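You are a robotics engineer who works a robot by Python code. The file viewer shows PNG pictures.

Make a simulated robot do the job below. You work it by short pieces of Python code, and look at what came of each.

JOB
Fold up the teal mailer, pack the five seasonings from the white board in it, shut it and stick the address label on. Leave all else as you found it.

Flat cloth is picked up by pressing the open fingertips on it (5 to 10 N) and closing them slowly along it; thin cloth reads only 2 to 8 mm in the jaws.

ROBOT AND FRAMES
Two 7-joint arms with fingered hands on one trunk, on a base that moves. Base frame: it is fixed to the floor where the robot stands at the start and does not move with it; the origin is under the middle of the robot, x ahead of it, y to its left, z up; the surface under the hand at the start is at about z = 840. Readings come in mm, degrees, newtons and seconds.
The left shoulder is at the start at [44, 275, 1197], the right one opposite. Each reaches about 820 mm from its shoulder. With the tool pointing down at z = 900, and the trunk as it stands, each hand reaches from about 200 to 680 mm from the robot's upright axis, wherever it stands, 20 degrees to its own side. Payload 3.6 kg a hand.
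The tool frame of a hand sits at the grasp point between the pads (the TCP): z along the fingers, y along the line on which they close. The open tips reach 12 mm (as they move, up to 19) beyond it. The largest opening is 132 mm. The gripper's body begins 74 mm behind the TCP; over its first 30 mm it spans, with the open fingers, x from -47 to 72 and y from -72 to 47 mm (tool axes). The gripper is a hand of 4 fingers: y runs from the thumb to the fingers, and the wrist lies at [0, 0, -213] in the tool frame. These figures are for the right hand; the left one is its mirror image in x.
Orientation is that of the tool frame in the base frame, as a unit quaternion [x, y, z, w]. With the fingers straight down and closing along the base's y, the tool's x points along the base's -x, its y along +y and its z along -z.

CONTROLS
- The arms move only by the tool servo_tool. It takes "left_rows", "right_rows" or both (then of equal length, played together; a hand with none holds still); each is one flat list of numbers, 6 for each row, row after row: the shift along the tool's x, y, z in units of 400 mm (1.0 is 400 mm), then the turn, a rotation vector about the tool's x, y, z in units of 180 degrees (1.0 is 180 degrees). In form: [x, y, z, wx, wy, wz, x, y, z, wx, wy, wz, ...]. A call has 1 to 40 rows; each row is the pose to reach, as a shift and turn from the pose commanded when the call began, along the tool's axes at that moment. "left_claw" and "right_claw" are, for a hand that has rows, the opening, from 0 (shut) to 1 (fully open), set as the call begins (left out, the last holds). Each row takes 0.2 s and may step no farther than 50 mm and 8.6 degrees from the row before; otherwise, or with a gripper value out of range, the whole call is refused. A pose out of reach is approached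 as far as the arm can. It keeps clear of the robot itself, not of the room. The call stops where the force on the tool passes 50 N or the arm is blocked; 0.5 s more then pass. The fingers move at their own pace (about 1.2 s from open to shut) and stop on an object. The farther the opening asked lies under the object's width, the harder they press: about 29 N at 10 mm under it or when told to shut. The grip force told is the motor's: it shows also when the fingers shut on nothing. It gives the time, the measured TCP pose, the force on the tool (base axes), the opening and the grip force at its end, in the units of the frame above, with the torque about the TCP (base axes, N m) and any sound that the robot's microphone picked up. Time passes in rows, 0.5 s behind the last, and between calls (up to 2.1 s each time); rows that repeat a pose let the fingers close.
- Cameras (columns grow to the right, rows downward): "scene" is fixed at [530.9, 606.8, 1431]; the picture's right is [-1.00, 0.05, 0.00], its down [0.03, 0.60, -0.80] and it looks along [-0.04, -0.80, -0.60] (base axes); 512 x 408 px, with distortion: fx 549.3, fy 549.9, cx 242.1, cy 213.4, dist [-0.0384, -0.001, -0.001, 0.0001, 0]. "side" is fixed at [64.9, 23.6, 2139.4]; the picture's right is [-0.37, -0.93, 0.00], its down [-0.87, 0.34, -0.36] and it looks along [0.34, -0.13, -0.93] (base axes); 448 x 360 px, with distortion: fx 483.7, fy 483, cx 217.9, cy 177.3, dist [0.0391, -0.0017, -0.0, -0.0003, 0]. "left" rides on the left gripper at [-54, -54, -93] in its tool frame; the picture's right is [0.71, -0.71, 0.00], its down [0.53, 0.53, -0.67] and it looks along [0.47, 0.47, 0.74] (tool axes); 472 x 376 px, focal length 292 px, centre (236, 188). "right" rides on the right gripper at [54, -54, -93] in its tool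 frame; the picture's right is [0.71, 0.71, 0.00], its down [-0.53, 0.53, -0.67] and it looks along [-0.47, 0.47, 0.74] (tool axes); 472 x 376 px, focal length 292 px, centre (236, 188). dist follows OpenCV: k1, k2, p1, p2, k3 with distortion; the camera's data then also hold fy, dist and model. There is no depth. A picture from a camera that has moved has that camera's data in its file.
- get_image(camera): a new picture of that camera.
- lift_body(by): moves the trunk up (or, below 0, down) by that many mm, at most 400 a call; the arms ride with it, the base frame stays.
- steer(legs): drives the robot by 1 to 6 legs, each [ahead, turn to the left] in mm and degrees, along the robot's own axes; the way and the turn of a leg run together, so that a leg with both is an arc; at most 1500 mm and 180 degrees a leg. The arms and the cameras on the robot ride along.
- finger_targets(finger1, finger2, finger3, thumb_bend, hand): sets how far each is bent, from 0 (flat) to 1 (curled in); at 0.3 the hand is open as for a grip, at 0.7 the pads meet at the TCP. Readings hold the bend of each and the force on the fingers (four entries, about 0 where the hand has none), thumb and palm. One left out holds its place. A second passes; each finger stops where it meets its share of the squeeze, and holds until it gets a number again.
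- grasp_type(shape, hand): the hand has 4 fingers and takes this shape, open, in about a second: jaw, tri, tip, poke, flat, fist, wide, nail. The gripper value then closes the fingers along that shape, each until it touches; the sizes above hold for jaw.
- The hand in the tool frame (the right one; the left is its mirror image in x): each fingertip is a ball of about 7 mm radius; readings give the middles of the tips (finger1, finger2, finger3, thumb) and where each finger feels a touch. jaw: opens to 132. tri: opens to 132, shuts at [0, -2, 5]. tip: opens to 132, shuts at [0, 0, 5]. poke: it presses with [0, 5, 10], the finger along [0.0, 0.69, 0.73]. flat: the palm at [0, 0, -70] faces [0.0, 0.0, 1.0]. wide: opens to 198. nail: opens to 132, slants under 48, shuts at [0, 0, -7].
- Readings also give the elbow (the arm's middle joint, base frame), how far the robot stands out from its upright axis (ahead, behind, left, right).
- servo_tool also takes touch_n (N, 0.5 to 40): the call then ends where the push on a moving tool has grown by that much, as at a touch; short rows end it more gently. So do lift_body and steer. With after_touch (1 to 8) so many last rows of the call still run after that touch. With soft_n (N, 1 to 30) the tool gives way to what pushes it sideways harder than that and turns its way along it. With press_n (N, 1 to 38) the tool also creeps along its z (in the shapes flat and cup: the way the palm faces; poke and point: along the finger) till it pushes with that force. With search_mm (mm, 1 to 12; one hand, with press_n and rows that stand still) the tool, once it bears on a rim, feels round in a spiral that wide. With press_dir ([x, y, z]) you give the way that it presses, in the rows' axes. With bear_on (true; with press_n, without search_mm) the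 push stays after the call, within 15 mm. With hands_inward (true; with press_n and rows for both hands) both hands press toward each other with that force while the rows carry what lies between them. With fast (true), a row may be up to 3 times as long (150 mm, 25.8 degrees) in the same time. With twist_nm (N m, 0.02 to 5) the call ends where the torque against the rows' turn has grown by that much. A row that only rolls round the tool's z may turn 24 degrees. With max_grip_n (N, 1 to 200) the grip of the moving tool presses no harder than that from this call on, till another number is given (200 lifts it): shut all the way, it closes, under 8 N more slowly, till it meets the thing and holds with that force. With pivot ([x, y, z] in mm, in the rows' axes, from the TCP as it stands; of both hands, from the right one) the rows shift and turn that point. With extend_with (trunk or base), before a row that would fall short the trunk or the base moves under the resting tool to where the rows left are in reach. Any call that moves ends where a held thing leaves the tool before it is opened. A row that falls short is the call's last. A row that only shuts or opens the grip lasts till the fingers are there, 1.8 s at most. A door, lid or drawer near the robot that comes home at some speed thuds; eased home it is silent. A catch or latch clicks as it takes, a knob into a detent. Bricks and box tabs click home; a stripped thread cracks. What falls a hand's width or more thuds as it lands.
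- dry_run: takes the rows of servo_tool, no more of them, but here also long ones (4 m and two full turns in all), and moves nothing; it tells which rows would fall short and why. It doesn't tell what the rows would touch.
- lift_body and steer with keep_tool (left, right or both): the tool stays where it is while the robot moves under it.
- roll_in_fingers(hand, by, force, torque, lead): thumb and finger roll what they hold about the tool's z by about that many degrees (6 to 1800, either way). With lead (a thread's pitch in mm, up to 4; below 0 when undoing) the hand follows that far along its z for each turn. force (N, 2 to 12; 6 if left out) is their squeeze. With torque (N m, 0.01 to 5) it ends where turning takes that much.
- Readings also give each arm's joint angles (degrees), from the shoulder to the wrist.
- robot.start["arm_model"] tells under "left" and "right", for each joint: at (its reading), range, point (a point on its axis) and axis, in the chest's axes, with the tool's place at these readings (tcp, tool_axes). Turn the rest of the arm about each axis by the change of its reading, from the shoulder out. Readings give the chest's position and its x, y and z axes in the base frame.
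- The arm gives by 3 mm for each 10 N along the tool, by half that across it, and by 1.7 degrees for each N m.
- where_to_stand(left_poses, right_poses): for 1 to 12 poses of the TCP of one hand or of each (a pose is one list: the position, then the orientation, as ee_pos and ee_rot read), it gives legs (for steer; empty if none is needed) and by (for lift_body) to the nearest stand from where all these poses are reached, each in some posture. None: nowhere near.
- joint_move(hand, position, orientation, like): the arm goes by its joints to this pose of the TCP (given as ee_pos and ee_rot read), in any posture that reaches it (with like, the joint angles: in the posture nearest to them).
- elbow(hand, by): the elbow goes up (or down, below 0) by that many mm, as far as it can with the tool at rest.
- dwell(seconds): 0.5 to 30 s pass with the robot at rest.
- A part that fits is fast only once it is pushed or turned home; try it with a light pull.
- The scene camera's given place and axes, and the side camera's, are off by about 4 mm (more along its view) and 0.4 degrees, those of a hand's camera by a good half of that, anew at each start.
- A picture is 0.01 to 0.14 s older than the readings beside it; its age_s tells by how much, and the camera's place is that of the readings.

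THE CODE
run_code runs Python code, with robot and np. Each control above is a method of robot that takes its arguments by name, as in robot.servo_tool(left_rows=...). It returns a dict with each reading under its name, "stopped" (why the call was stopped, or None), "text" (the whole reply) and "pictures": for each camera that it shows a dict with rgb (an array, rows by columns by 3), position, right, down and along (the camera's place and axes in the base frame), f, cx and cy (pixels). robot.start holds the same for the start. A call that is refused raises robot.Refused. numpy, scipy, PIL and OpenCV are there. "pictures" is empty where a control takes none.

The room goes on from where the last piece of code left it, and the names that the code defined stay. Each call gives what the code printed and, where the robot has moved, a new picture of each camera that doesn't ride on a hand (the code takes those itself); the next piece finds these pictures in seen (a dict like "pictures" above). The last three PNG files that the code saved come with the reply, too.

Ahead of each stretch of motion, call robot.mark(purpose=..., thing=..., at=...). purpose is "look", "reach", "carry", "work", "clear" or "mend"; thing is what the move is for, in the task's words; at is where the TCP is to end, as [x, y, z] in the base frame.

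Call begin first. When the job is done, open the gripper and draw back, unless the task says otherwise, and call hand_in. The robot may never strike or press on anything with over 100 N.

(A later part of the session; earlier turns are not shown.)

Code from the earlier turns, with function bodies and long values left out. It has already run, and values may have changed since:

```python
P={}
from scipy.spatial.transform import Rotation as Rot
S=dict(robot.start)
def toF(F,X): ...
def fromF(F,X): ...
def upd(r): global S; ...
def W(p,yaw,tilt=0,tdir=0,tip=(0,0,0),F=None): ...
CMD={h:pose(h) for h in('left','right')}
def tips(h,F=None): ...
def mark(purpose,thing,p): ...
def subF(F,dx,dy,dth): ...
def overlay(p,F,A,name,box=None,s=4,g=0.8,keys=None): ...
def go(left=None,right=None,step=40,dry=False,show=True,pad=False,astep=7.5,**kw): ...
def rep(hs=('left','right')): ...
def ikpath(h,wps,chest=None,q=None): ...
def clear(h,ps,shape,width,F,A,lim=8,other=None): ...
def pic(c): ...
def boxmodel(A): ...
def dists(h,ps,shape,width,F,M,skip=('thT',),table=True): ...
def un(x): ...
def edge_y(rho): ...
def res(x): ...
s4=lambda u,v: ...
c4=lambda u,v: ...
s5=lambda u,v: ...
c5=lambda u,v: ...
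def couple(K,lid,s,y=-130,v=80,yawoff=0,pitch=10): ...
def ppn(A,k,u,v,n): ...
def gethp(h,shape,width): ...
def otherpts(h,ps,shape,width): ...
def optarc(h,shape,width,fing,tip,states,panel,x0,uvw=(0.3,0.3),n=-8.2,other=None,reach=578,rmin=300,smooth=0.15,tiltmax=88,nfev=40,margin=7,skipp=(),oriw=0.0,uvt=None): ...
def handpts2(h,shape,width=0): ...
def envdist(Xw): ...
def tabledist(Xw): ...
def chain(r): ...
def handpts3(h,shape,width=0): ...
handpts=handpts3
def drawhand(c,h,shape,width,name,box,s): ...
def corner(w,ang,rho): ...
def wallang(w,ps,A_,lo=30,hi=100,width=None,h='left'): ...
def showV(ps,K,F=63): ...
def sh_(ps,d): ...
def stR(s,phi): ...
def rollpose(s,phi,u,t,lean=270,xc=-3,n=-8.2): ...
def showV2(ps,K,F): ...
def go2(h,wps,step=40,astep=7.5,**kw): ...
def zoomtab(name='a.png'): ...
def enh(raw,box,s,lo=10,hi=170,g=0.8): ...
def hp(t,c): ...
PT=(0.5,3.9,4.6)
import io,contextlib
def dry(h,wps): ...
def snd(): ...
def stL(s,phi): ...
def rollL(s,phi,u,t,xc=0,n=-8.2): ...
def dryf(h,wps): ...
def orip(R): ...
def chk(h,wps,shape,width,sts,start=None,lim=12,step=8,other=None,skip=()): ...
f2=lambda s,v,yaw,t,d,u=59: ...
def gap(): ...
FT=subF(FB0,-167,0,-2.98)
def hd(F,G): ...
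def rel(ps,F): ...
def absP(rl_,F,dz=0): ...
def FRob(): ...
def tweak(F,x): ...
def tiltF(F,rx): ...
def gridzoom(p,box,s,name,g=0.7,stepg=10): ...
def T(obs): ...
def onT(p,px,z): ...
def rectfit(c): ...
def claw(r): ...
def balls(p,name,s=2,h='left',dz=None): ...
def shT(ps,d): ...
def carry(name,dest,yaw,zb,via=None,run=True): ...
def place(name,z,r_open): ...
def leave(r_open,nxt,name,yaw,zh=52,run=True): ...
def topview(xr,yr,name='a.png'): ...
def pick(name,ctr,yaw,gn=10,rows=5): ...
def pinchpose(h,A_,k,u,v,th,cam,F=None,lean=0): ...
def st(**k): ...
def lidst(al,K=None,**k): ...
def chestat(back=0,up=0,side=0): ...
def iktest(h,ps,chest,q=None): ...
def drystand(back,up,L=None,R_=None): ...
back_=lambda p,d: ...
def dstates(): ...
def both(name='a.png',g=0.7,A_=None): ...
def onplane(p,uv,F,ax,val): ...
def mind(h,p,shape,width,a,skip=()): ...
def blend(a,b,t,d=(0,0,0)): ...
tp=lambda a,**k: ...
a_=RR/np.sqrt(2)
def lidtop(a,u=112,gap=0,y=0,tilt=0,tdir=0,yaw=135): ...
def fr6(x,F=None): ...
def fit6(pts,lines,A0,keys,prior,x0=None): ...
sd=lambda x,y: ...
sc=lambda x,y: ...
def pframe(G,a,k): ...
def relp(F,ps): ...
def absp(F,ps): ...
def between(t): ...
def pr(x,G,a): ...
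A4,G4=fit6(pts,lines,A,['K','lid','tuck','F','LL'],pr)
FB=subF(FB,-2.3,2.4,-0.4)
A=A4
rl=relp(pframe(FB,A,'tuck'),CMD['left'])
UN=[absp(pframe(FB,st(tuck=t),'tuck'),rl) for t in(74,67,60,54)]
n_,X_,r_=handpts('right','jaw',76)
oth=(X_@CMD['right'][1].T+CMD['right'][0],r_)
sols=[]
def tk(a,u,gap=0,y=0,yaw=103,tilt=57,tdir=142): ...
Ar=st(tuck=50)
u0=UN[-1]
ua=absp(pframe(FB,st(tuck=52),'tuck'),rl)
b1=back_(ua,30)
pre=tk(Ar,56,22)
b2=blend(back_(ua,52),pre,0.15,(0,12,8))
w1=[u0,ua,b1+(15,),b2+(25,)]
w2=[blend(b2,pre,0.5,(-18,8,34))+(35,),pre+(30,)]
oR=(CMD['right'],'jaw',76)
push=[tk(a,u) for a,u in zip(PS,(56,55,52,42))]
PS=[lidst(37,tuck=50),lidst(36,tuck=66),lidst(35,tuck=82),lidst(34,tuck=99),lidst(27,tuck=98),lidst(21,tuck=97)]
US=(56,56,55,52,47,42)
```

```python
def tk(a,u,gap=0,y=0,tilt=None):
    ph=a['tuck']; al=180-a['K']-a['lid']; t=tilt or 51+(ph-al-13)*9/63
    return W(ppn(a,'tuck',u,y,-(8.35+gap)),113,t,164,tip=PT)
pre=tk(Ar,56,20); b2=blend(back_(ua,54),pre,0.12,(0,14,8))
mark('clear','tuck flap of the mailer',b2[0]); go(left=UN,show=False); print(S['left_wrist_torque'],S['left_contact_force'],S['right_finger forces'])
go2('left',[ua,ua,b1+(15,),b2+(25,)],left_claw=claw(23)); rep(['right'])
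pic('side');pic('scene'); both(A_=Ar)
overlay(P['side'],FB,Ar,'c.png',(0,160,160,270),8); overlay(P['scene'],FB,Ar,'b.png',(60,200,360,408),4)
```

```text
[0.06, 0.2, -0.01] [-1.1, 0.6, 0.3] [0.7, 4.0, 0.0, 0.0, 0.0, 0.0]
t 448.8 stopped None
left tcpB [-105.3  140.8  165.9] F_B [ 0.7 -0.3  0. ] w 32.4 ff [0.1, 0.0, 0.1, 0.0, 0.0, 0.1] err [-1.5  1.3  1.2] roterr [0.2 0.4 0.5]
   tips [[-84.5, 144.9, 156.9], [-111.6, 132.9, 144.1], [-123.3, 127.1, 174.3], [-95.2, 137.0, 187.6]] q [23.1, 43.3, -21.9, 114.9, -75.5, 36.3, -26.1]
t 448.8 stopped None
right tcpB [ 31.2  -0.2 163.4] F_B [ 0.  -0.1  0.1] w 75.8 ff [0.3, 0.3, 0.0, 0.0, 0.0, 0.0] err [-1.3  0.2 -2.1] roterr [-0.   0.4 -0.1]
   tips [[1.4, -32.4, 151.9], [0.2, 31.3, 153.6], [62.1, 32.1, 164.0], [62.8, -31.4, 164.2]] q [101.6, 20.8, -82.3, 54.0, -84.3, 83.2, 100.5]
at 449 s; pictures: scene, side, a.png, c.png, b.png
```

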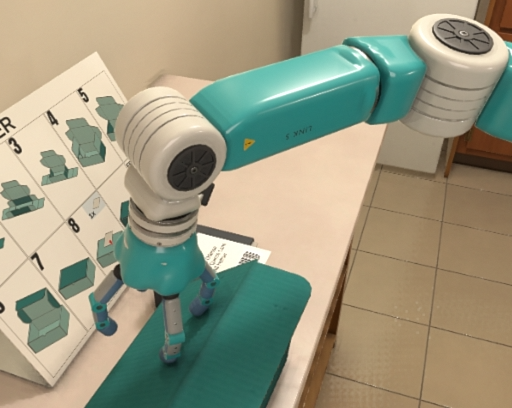

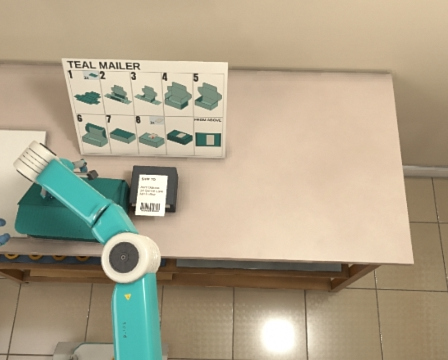

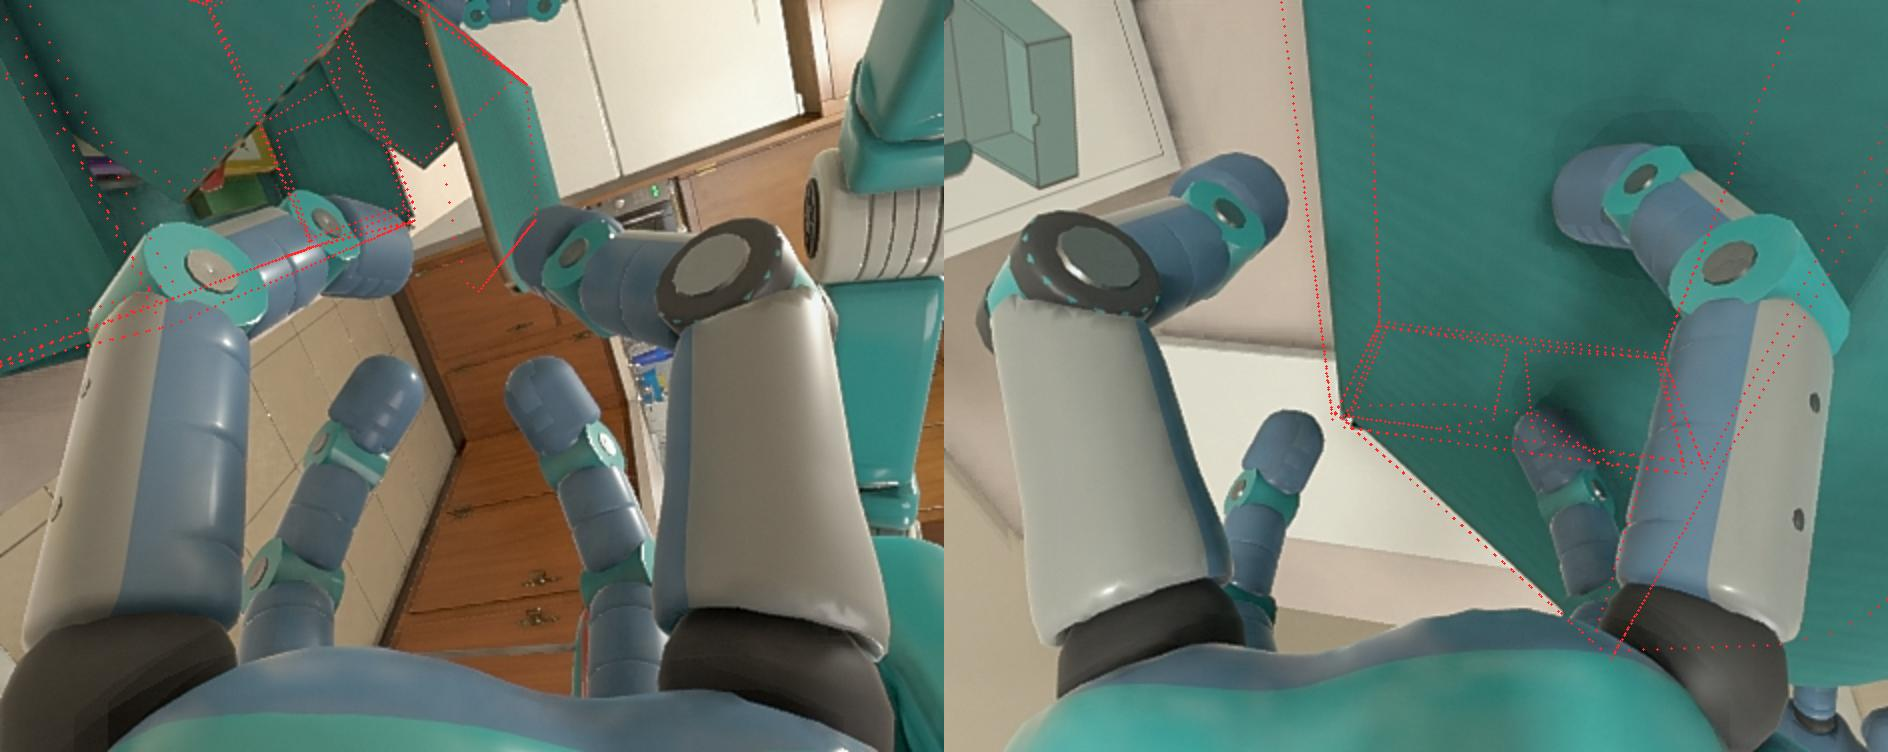

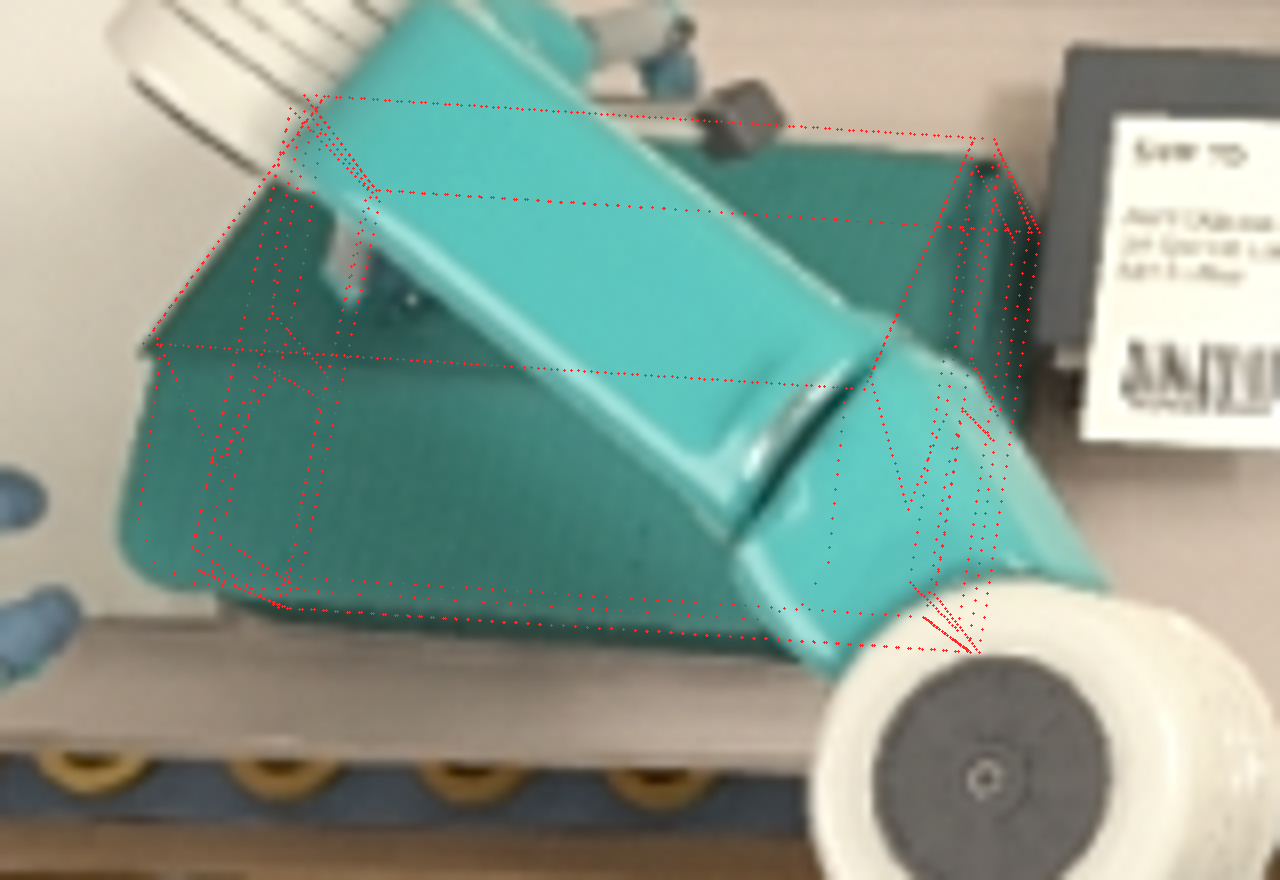

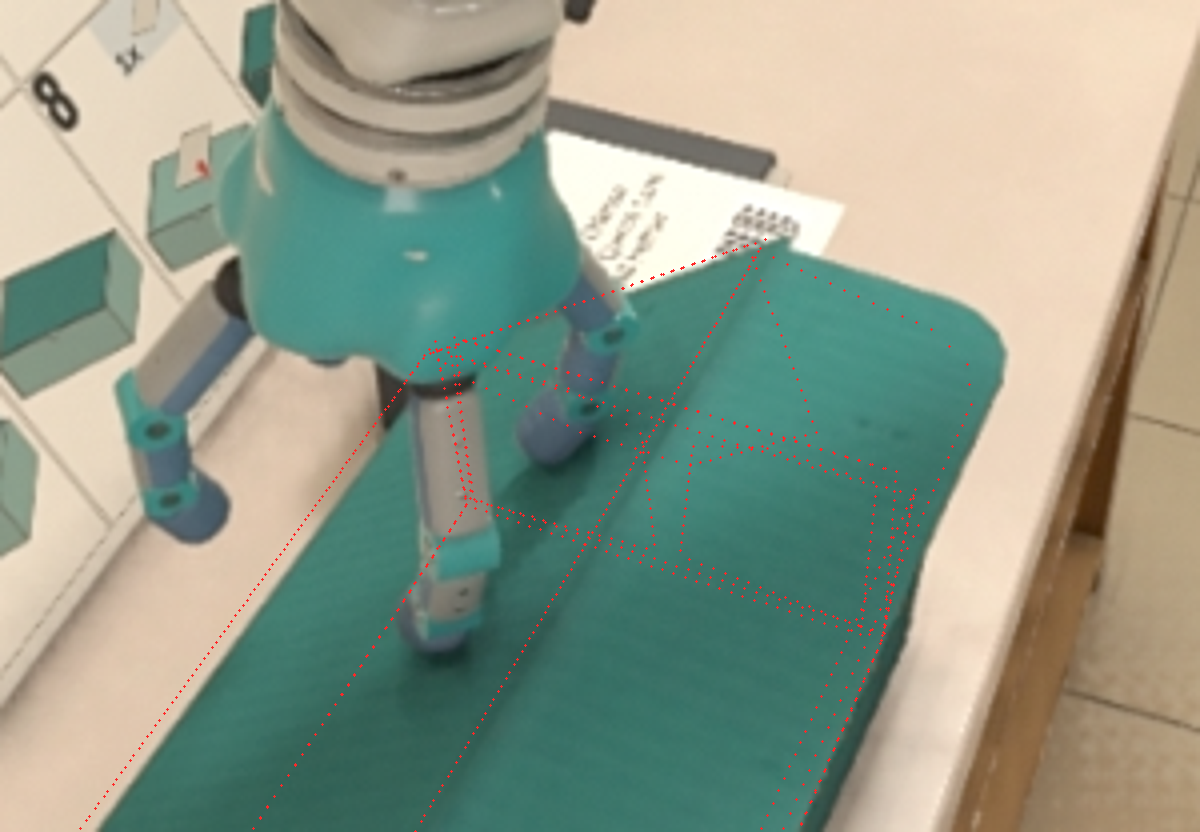

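```python
Lp,Rp,Sd,Sc=P['left'],P['right'],P['side'],P['scene']
pts=[(Sd,'lid',0,-110,sd(972,160)),(Sd,'tuck',0,110,sd(140,353)),(Sc,'tuck',0,-110,sc(788,240)),(Lp,'dL',68.5,118,np.array([93.5,101.5])),(Lp,'dR',68.5,118,np.array([212,84])),(Lp,'F',77,-117,np.array([206,110.5])),(Lp,'tuck',0,-104.5,np.array([264,43]))]
lines=[(Sc,'lid',(0,-100),(0,60),sc(100,832)),(Sc,'lid',(0,-100),(0,60),sc(385,432)),(Sc,'tuck',(71.5,-80),(71.5,60),sc(795,832)),(Sc,'tuck',(71.5,-80),(71.5,60),sc(985,410)),(Rp,'lid',(0,-20),(0,100),np.array([179,0])),(Rp,'lid',(0,-20),(0,100),np.array([199,200])),
(Sd,'F',(0,-80),(0,60),sd(400,625)),(Sd,'F',(0,-80),(0,60),sd(760,656)),(Sd,'tuck',(71.5,-80),(71.5,60),sd(400,607)),(Sd,'tuck',(71.5,-80),(71.5,60),sd(720,633)),(Sc,'F',(0,-80),(0,60),sc(815,832)),(Sc,'F',(0,-80),(0,60),sc(907,630)),
(Lp,'tuck',(0,104.5),(53,104.5),np.array([240,100])),(Sd,'tuck',(0,104.5),(53,104.5),sd(122,510))]
def pr(x,G,a): return [x[2]*3,x[3]*5,x[4]*5,(a['K']-85.8)/1,(a['F']-84.8)/1]
A5,G5=fit6(pts,lines,Ar,['K','lid','tuck','F'],pr); print('alpha',180-A5['K']-A5['lid'])
print('tips right lid frame',toF(pframe(G5,A5,'lid'),fromF(FB,tips('right'))).round(1))
overlay(Sd,G5,A5,'c.png',(0,160,160,270),8); overlay(Sc,G5,A5,'b.png',(60,200,360,408),4); overlay(Lp,G5,A5,'a.png',(0,0,320,200),3)
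```

```text
[-4.2  1.3 -0.3 -0.   0.1 -0.4] {'K': np.float64(86.4), 'lid': np.float64(55.4), 'tuck': np.float64(41.4), 'F': np.float64(86.8)} [-0.3 -0.8 -0.6 -0.2 -2.3  1.2  1.3  0.9  0.4  1.4  1.6  1.4  0.7  2.6  0.7 -0.6  0.4  0.7  1.3  1.4 -0.2  0.5  0.3  0.7  0.3  0.9  0.2  0.3 -0.9 -0.2  0.5
  0.6  2. ]
alpha 38.23312110573605
tips right lid frame [[105.  -33.8 -10.8]
 [107.4  29.9 -11.1]
 [ 65.3  31.1 -57.6]
 [ 64.4 -32.4 -58.5]]
at 449 s; pictures: c.png, b.png, a.png
```

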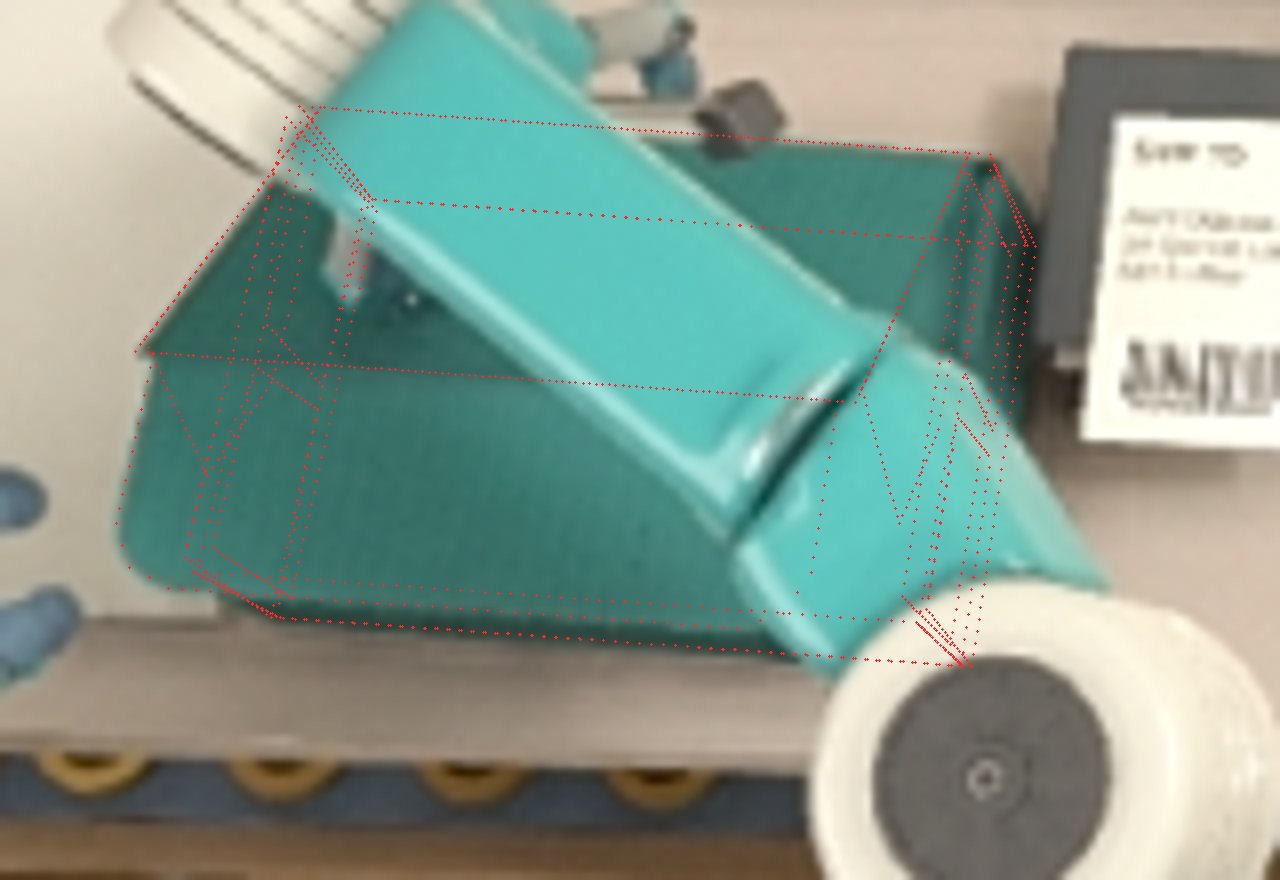

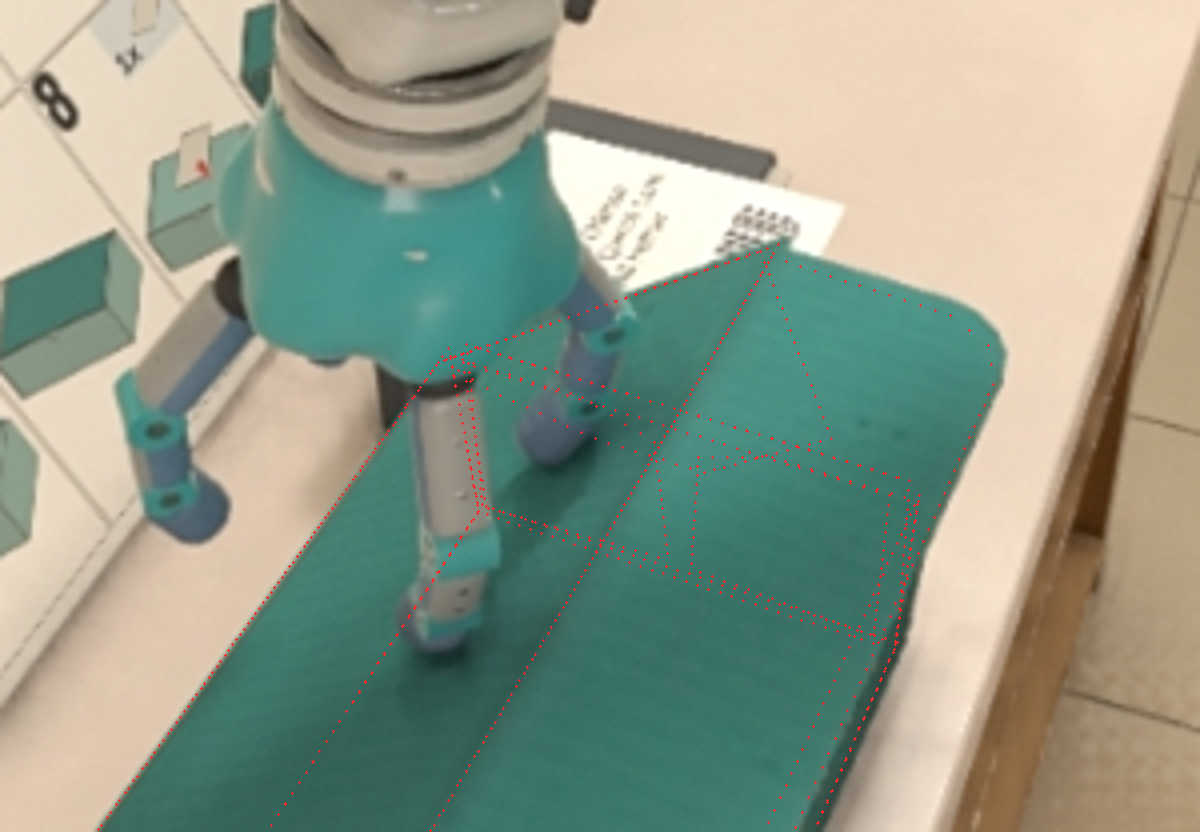

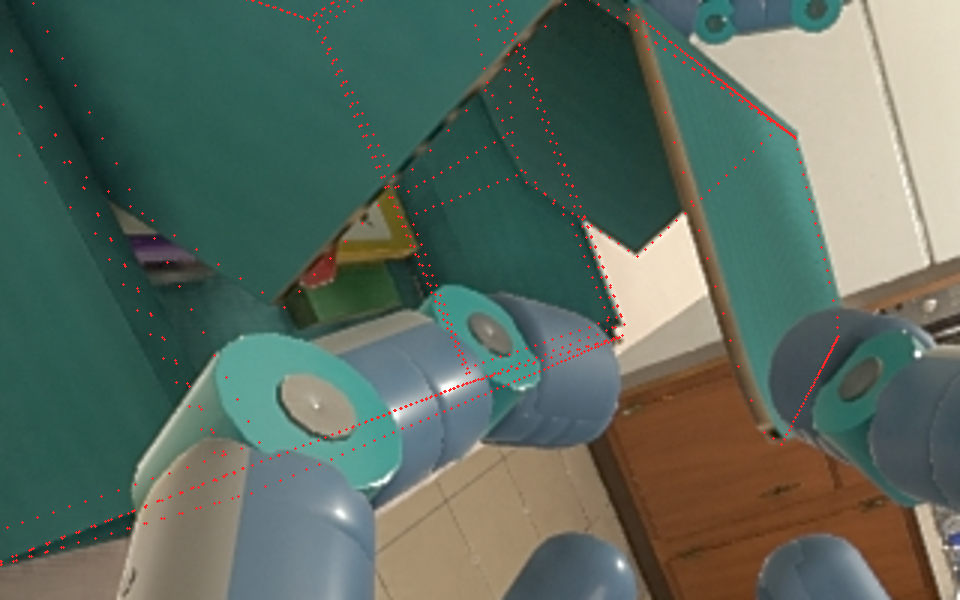

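```python
FB=subF(FB,-4.2,1.3,-0.4); A=A5; A['F']=86.
tipR=CMD['right'][0]+CMD['right'][1]@np.array([a_,a_,5]); rr=toF(pframe(FB,A,'lid'),tipR); print(rr); R_keep=CMD['right'][1]
def rp(a,du=0,dn=0): return (fromF(pframe(FB,a,'lid'),rr+[du,0,dn])-R_keep@np.array([a_,a_,5]),R_keep)
pre=tk(A,56,16,tilt=49); b2=CMD['left']
w2=[blend(b2,pre,0.5,(-18,8,40))+(35,),pre+(30,)]
S1=[lidst(al,tuck=t) for al,t in((38.2,42),(38,50),(37.6,58),(37.2,66),(36.8,74),(36.4,82))]
PLt=[tk(a,56) for a in S1]; PRt=[rp(a) for a in S1]
chk('left',w2,'poke',0,A,lim=16,other=oR); chk('left',PLt,'poke',0,[A]+S1,lim=12,start=pre,other=(PRt[-1],'jaw',76),skip=('tuck/thT','tuck/thc')); d=dryf('left',w2+PLt); print(d, '|',clear('left',b2,'jaw',132,FB,A,20))
```

```text
[115.1  -2.4  -3.5]
0 [-116.   76.  221.] tuck/thT:10
1 [-96.  -2. 198.] 
0 [-95.  -2. 181.] tuck/f2b:7 tuck/f2c:9
1 [-95.  -2. 172.] tuck/f2b:7 tuck/f2c:10
2 [-95.  -2. 163.] tuck/f2b:10
3 [-93.  -2. 154.] tuck/f2b:12
4 [-91.  -2. 146.] 
5 [-87.  -2. 138.] 
every row is in reach |
at 449 s; pictures: scene, side
```

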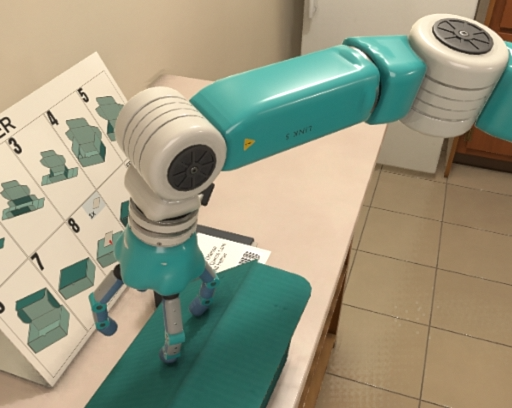

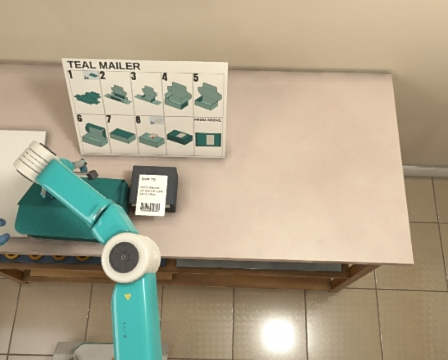

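```python
TV=np.array([22.5,22.5,5]); tipR=CMD['right'][0]+CMD['right'][1]@TV; rr=toF(pframe(FB,A,'lid'),tipR); print(rr)
def rp(a,du=0,dn=0): return (fromF(pframe(FB,a,'lid'),rr+[du,0,dn])-R_keep@TV,R_keep)
PRt=[rp(a) for a in S1]
mark('reach','tuck flap of the mailer',PLt[0][0]); upd(robot.grasp_type(shape='poke',hand='left'))
go(left=w2,show=False); print(S['stopped'],S['left_finger forces'],S['left_fingertips'])
mark('work','tuck flap of the mailer',PLt[-1][0])
go(left=[blend(pre,PLt[0],0.6)]+PLt,right=[CMD['right']]+PRt)
pic('side');pic('scene'); both(A_=S1[-1])
overlay(P['side'],FB,S1[-1],'c.png',(0,160,160,270),8); overlay(P['scene'],FB,S1[-1],'b.png',(60,200,360,408),4)
```

```text
[106.3  -2.1 -13.4]
None [0.0, 0.0, 0.1, 0.1, 0.0, 0.0] [[-19.3, 0.0, -27.6], [-0.5, 18.6, -27.2], [19.2, 0.4, -27.3], [-0.5, 0.2, 5.9]]
t 455.2 stopped None
left tcpB [-88.   -1.7 140.3] F_B [-1.4 -0.6  1.8] w 0.0 ff [0.0, 0.0, 0.0, 0.0, 2.8, 0.1] err [-1.1  0.3  2.1] roterr [-0.   0.5  0.3]
   tips [[-98.3, 13.8, 168.3], [-111.7, 20.3, 146.5], [-121.1, -4.7, 143.5], [-83.1, -2.6, 137.1]] q [74.4, 24.3, -70.2, 118.0, -157.9, 91.0, 31.7]
right tcpB [ 31.6  -0.9 160.6] F_B [-0.6  0.7 -0.8] w 75.4 ff [0.0, 0.0, 0.0, 0.1, 0.0, 0.0] err [-2.6  0.6 -2.4] roterr [ 0.1  0.3 -0.2]
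   tips [[2.0, -33.6, 149.7], [1.3, 30.0, 150.4], [62.4, 31.6, 161.2], [63.4, -31.9, 161.4]] q [101.3, 21.4, -82.4, 55.5, -84.5, 82.8, 101.4]
  >> left_touch: [-, -, -, [4.2, 1.3, 13.1]]
at 455 s; pictures: scene, side, a.png, c.png, b.png
```

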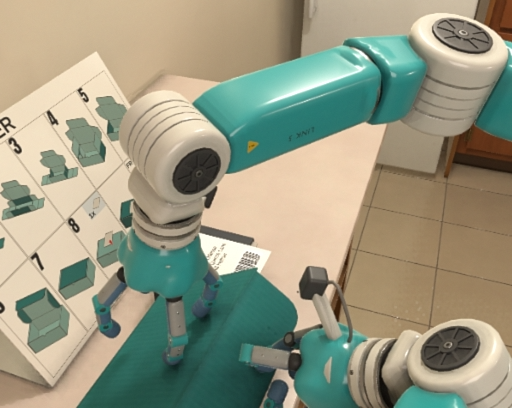

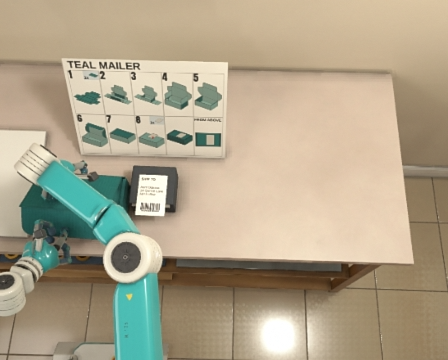

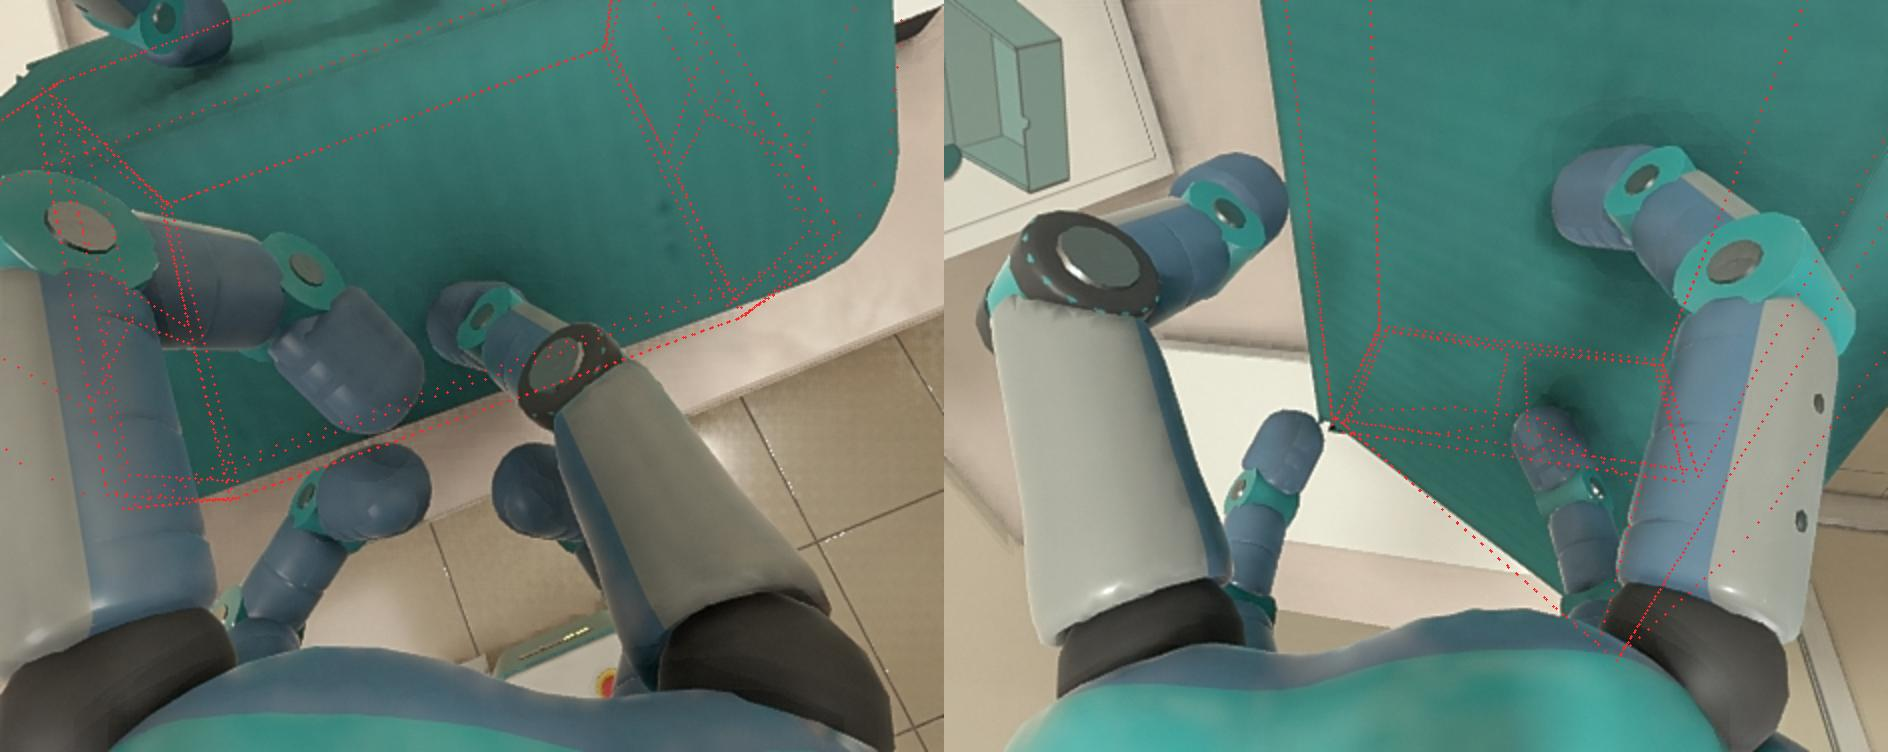

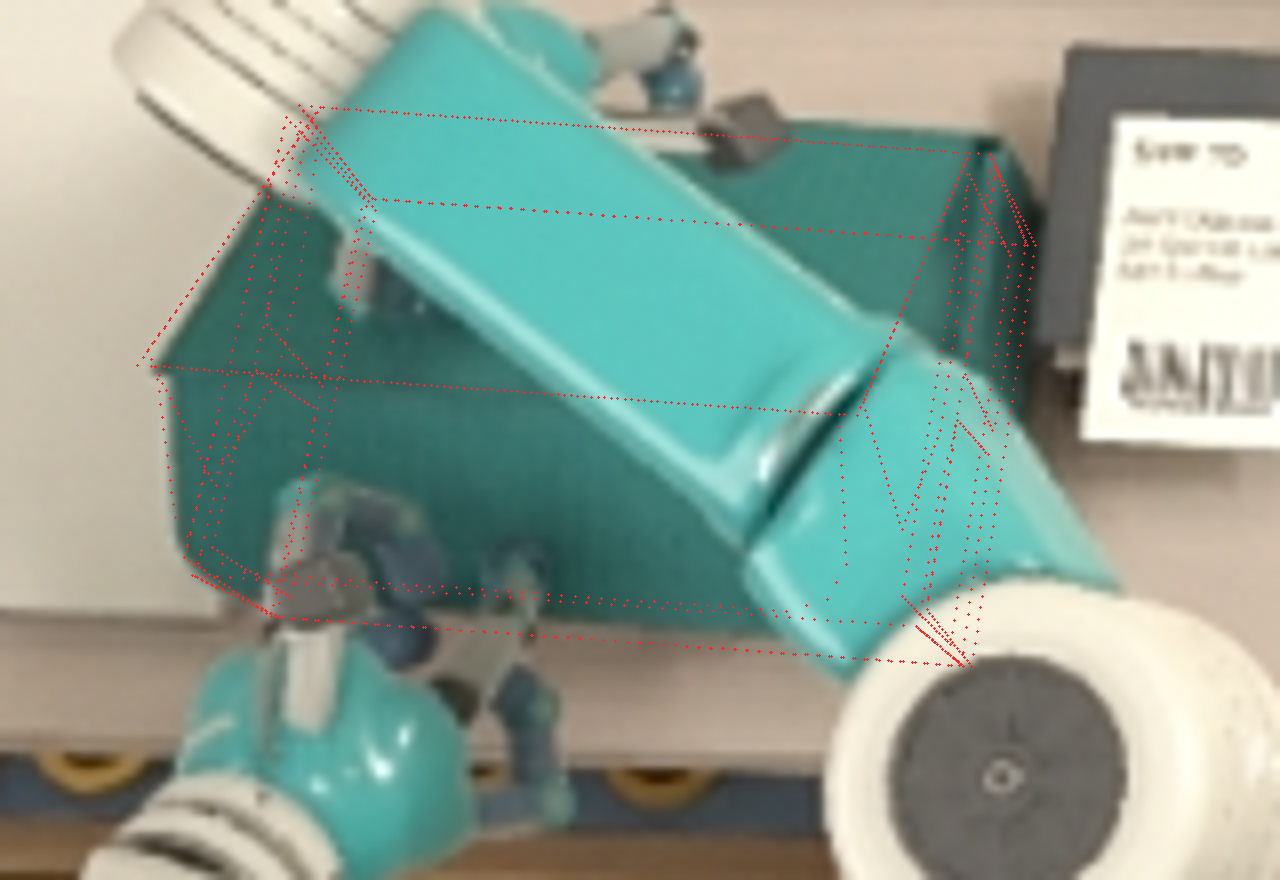

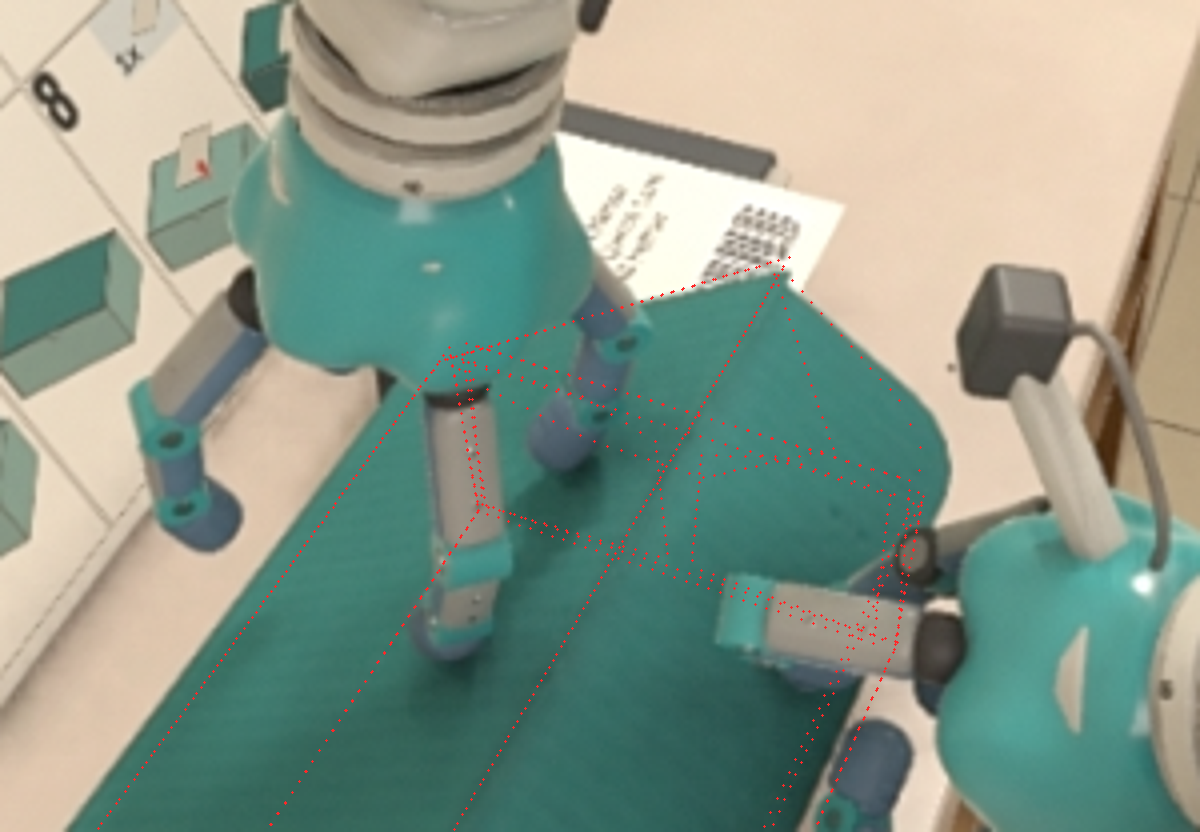

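```python
Lp,Rp,Sd,Sc=P['left'],P['right'],P['side'],P['scene']
pts=[(Sd,'lid',0,-110,sd(975,137)),(Sd,'tuck',0,110,sd(152,372)),(Sc,'tuck',0,-110,sc(790,272)),(Rp,'K',77.5,117,np.array([190,211])),(Lp,'lid',0,110,np.array([14,32]))]
lines=[(Sc,'lid',(0,-100),(0,60),sc(67,832)),(Sc,'lid',(0,-100),(0,60),sc(380,402)),(Sc,'tuck',(71.5,-80),(71.5,60),sc(783,832)),(Sc,'tuck',(71.5,-80),(71.5,60),sc(940,512)),(Rp,'lid',(0,-20),(0,100),np.array([159,0])),(Rp,'lid',(0,-20),(0,100),np.array([185,200])),
(Sd,'tuck',(71.5,-80),(71.5,60),sd(600,612)),(Sd,'tuck',(71.5,-80),(71.5,60),sd(780,630)),
(Lp,'tuck',(71.5,-80),(71.5,60),np.array([105,247])),(Lp,'tuck',(71.5,-80),(71.5,60),np.array([380,150])),(Lp,'tuck',(0,-104.5),(53,-104.5),np.array([447,30])),(Lp,'tuck',(0,-50),(0,50),np.array([160,45.5]))]
def pr(x,G,a): return [toF(FB,fromF(G,np.array([-76.5,0,0])))[2]*3,x[3]*5,x[4]*1.0,(a['K']-86.4)/0.7]
A6,G6=fit6(pts,lines,S1[-1],['K','lid','tuck'],pr); print('alpha',180-A6['K']-A6['lid'])
print('tips right lid frame',toF(pframe(G6,A6,'lid'),fromF(FB,tips('right'))).round(1)[:2],'left tip tuck frame',toF(pframe(G6,A6,'tuck'),fromF(FB,tips('left'))).round(1)[3])
overlay(Sd,G6,A6,'c.png',(0,160,160,270),8); overlay(Sc,G6,A6,'b.png',(60,200,360,408),4); overlay(Lp,G6,A6,'a.png',(0,0,472,376),2)
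```

```text
[ 7.4  2.8  2.6  0.1 -1.9 -0.1] {'K': np.float64(86.4), 'lid': np.float64(59.3), 'tuck': np.float64(71.6)} [-1.8 -0.3 -2.5 -0.1  0.   0.4 -2.   6.7  6.2 -0.2  0.7 -0.8 -1.3  1.5  0.2 -0.6 -0.7 -0.1 -0.7  0.4  0.6  0.4  0.2  0.3 -1.9  0. ]
alpha 34.241145664300625
tips right lid frame [[106.2 -36.3 -10.6]
 [107.2  27.3 -10.6]] left tip tuck frame [50.2 -5.4 -6.3]
at 455 s; pictures: c.png, b.png, a.png
```

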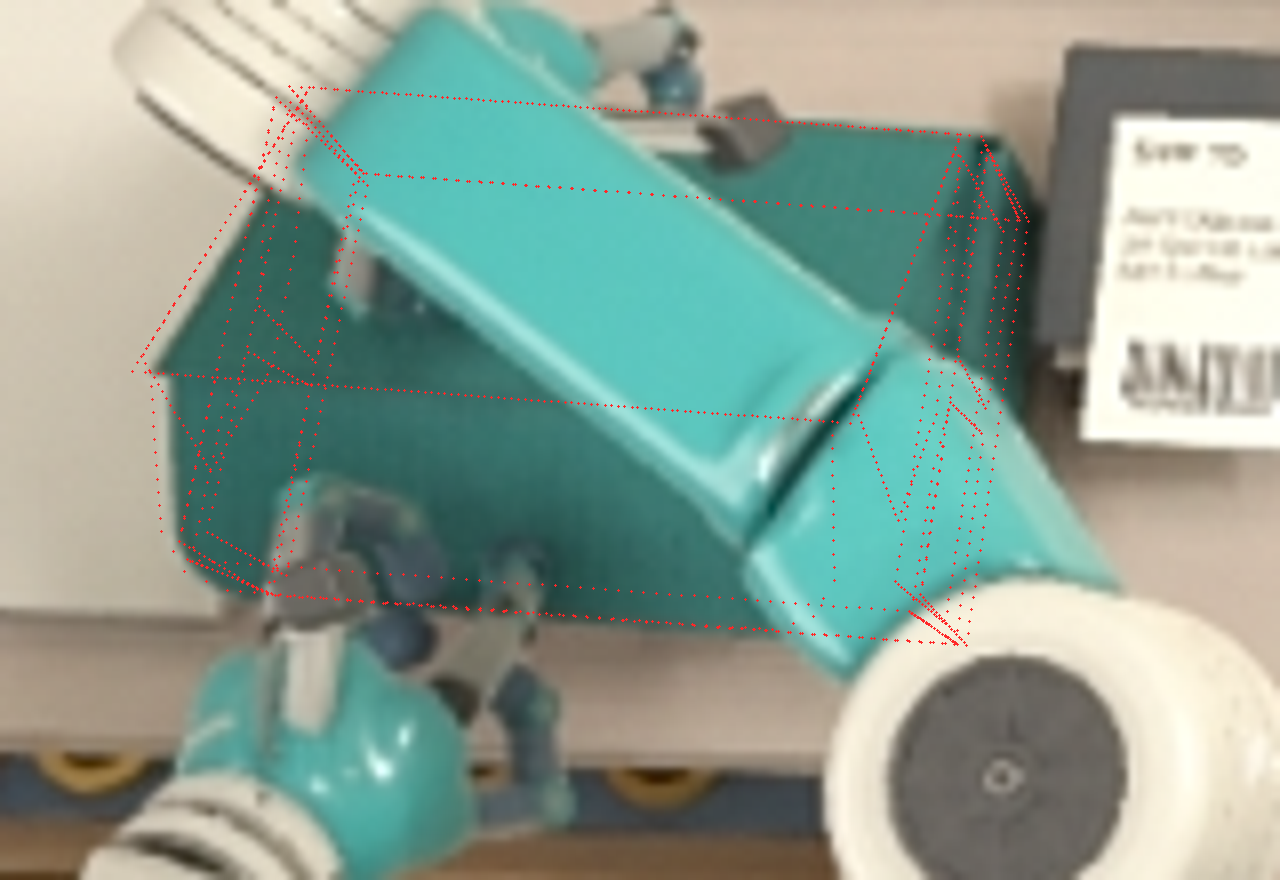

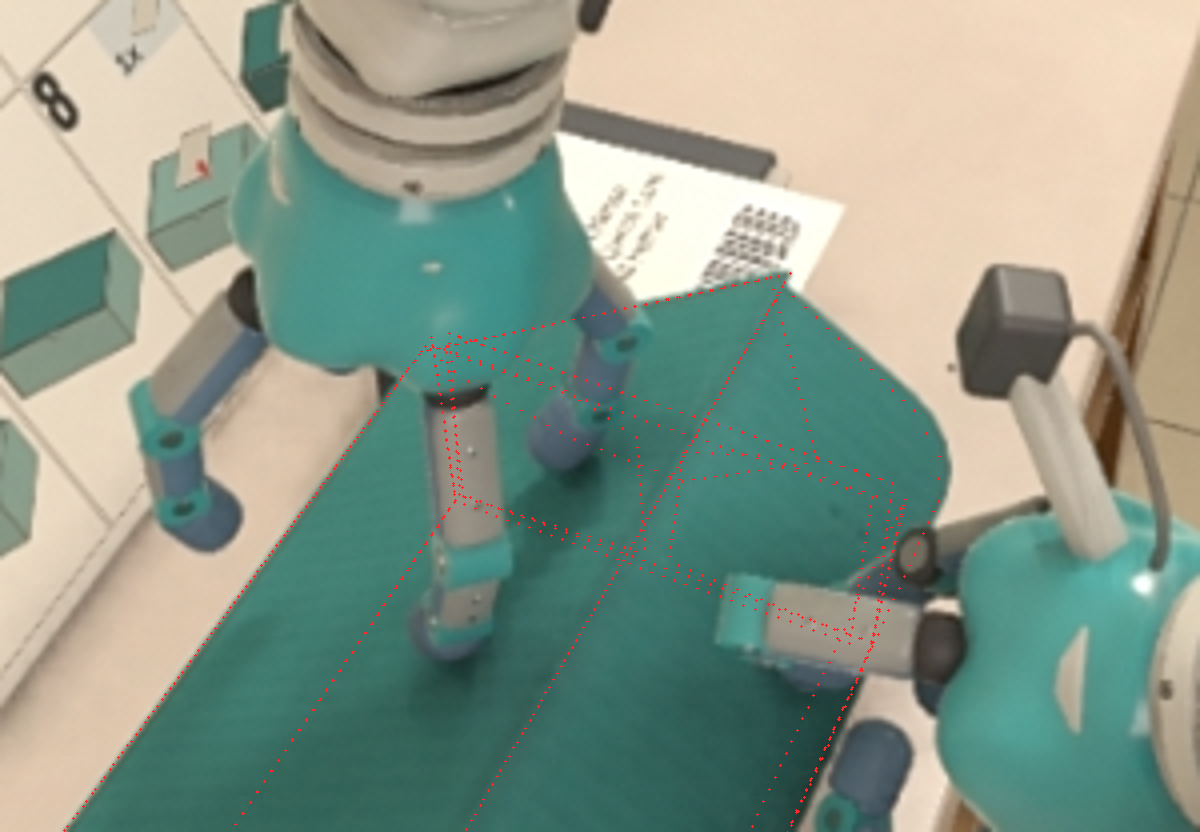

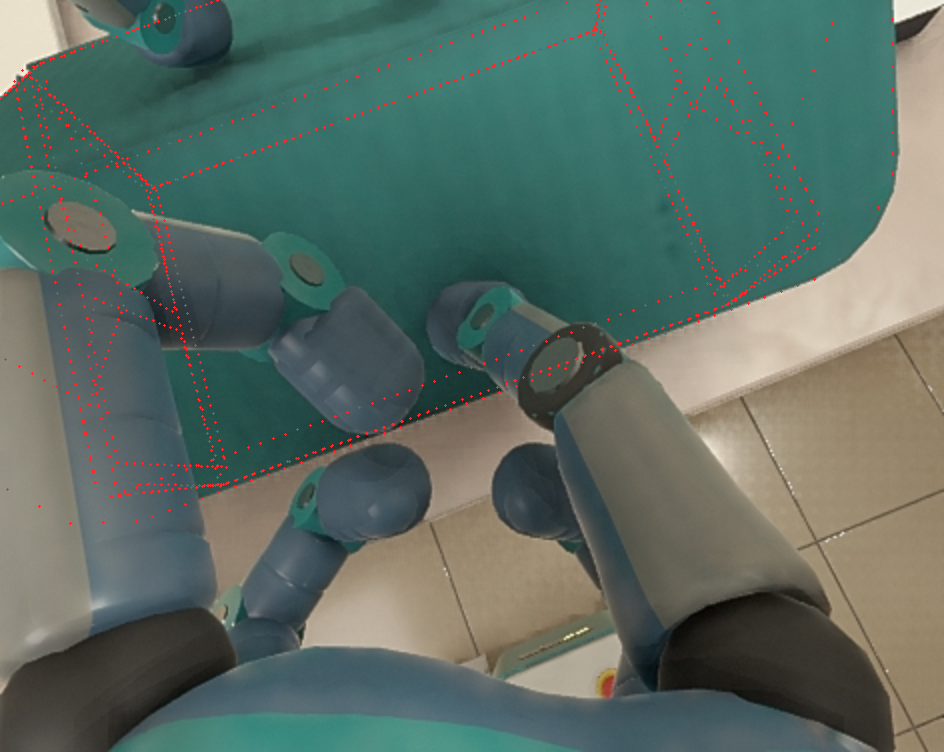

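```python
pts=pts[:3]
def pr(x,G,a): return [x[2]*5,x[3]*5,x[4]*5,(a['K']-86.4)/0.5]
A6,G6=fit6(pts,lines,S1[-1],['K','lid','tuck'],pr); print('alpha',180-A6['K']-A6['lid'])
print('tips right lid frame',toF(pframe(G6,A6,'lid'),fromF(FB,tips('right'))).round(1)[:2],'left tip tuck frame',toF(pframe(G6,A6,'tuck'),fromF(FB,tips('left'))).round(1)[3])
d=toF(FB,G6[0]); hd_=np.degrees(np.arctan2(*(FB[1].T@G6[1][:,0])[[1,0]])); FBn=subF(FB,d[0],d[1],hd_); print(toF(FT,FBn[0]))
FBo=FB; FB=FBn; A=A6
rr=toF(pframe(FB,A,'lid'),CMD['right'][0]+R_keep@TV); print(rr)
for u in(45,55,65):
    ws=[rp(A,-8,-3),rp(A,u-rr[0],-3),rp(A,u-rr[0]),rp(lidst(20),u-rr[0]),rp(lidst(-1),u-rr[0])]; print(u,dryf('right',ws)[:150]); ikpath('right',ws[2:3])
chk('right',ws,'jaw',76,[A]*4+[lidst(20),lidst(-1)],lim=10)
```

```text
[ 7.1 -0.3  0.  -0.  -0.  -0.4] {'K': np.float64(86.4), 'lid': np.float64(60.6), 'tuck': np.float64(68.3)} [-0.1 -0.1 -0.4 -0.9 -1.3  0.8  0.4 -1.5 -0.9  1.4  0.   0.  -0.7 -0.1  0.4  0.1 -0.5 -0.5  0.1 -0.1 -0.2  0. ]
alpha 32.98556643675866
tips right lid frame [[110.8 -33.4 -12.6]
 [112.2  30.2 -12.5]] left tip tuck frame [50.8 -3.  -7.9]
[107.2 622.1   0. ]
[111.2  -1.8 -15.9]
45 right hand would fall short: row 3, 4 (row 3: the arm is stretched; short by 4.0 mm and 0.0 degrees; another posture of the arm reaches the last pose;
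0 [100.   2. -84.  13. -83.  81.  77.] err 2 1 elbow [-254.  500.  330.]
55 every row is in reach
0 [100.   8. -85.  24. -82.  81.  83.] err 0 0 elbow [-247.  475.  340.]
65 every row is in reach
0 [100.  12. -86.  33. -82.  81.  88.] err 0 0 elbow [-243.  454.  350.]
0 [ 36.  -1. 161.] lid/f2T:8 lid/f1T:9
1 [ 68.  -1. 140.] lid/f2T:10
2 [ 66.  -1. 138.] lid/f2T:7 lid/f1T:8
3 [ 56.  -1. 126.] lid/f2T:7 lid/f1T:8
4 [ 47.  -1. 104.] lid/f2T:7 lid/f1T:7
at 455 s; pictures: scene, side
```

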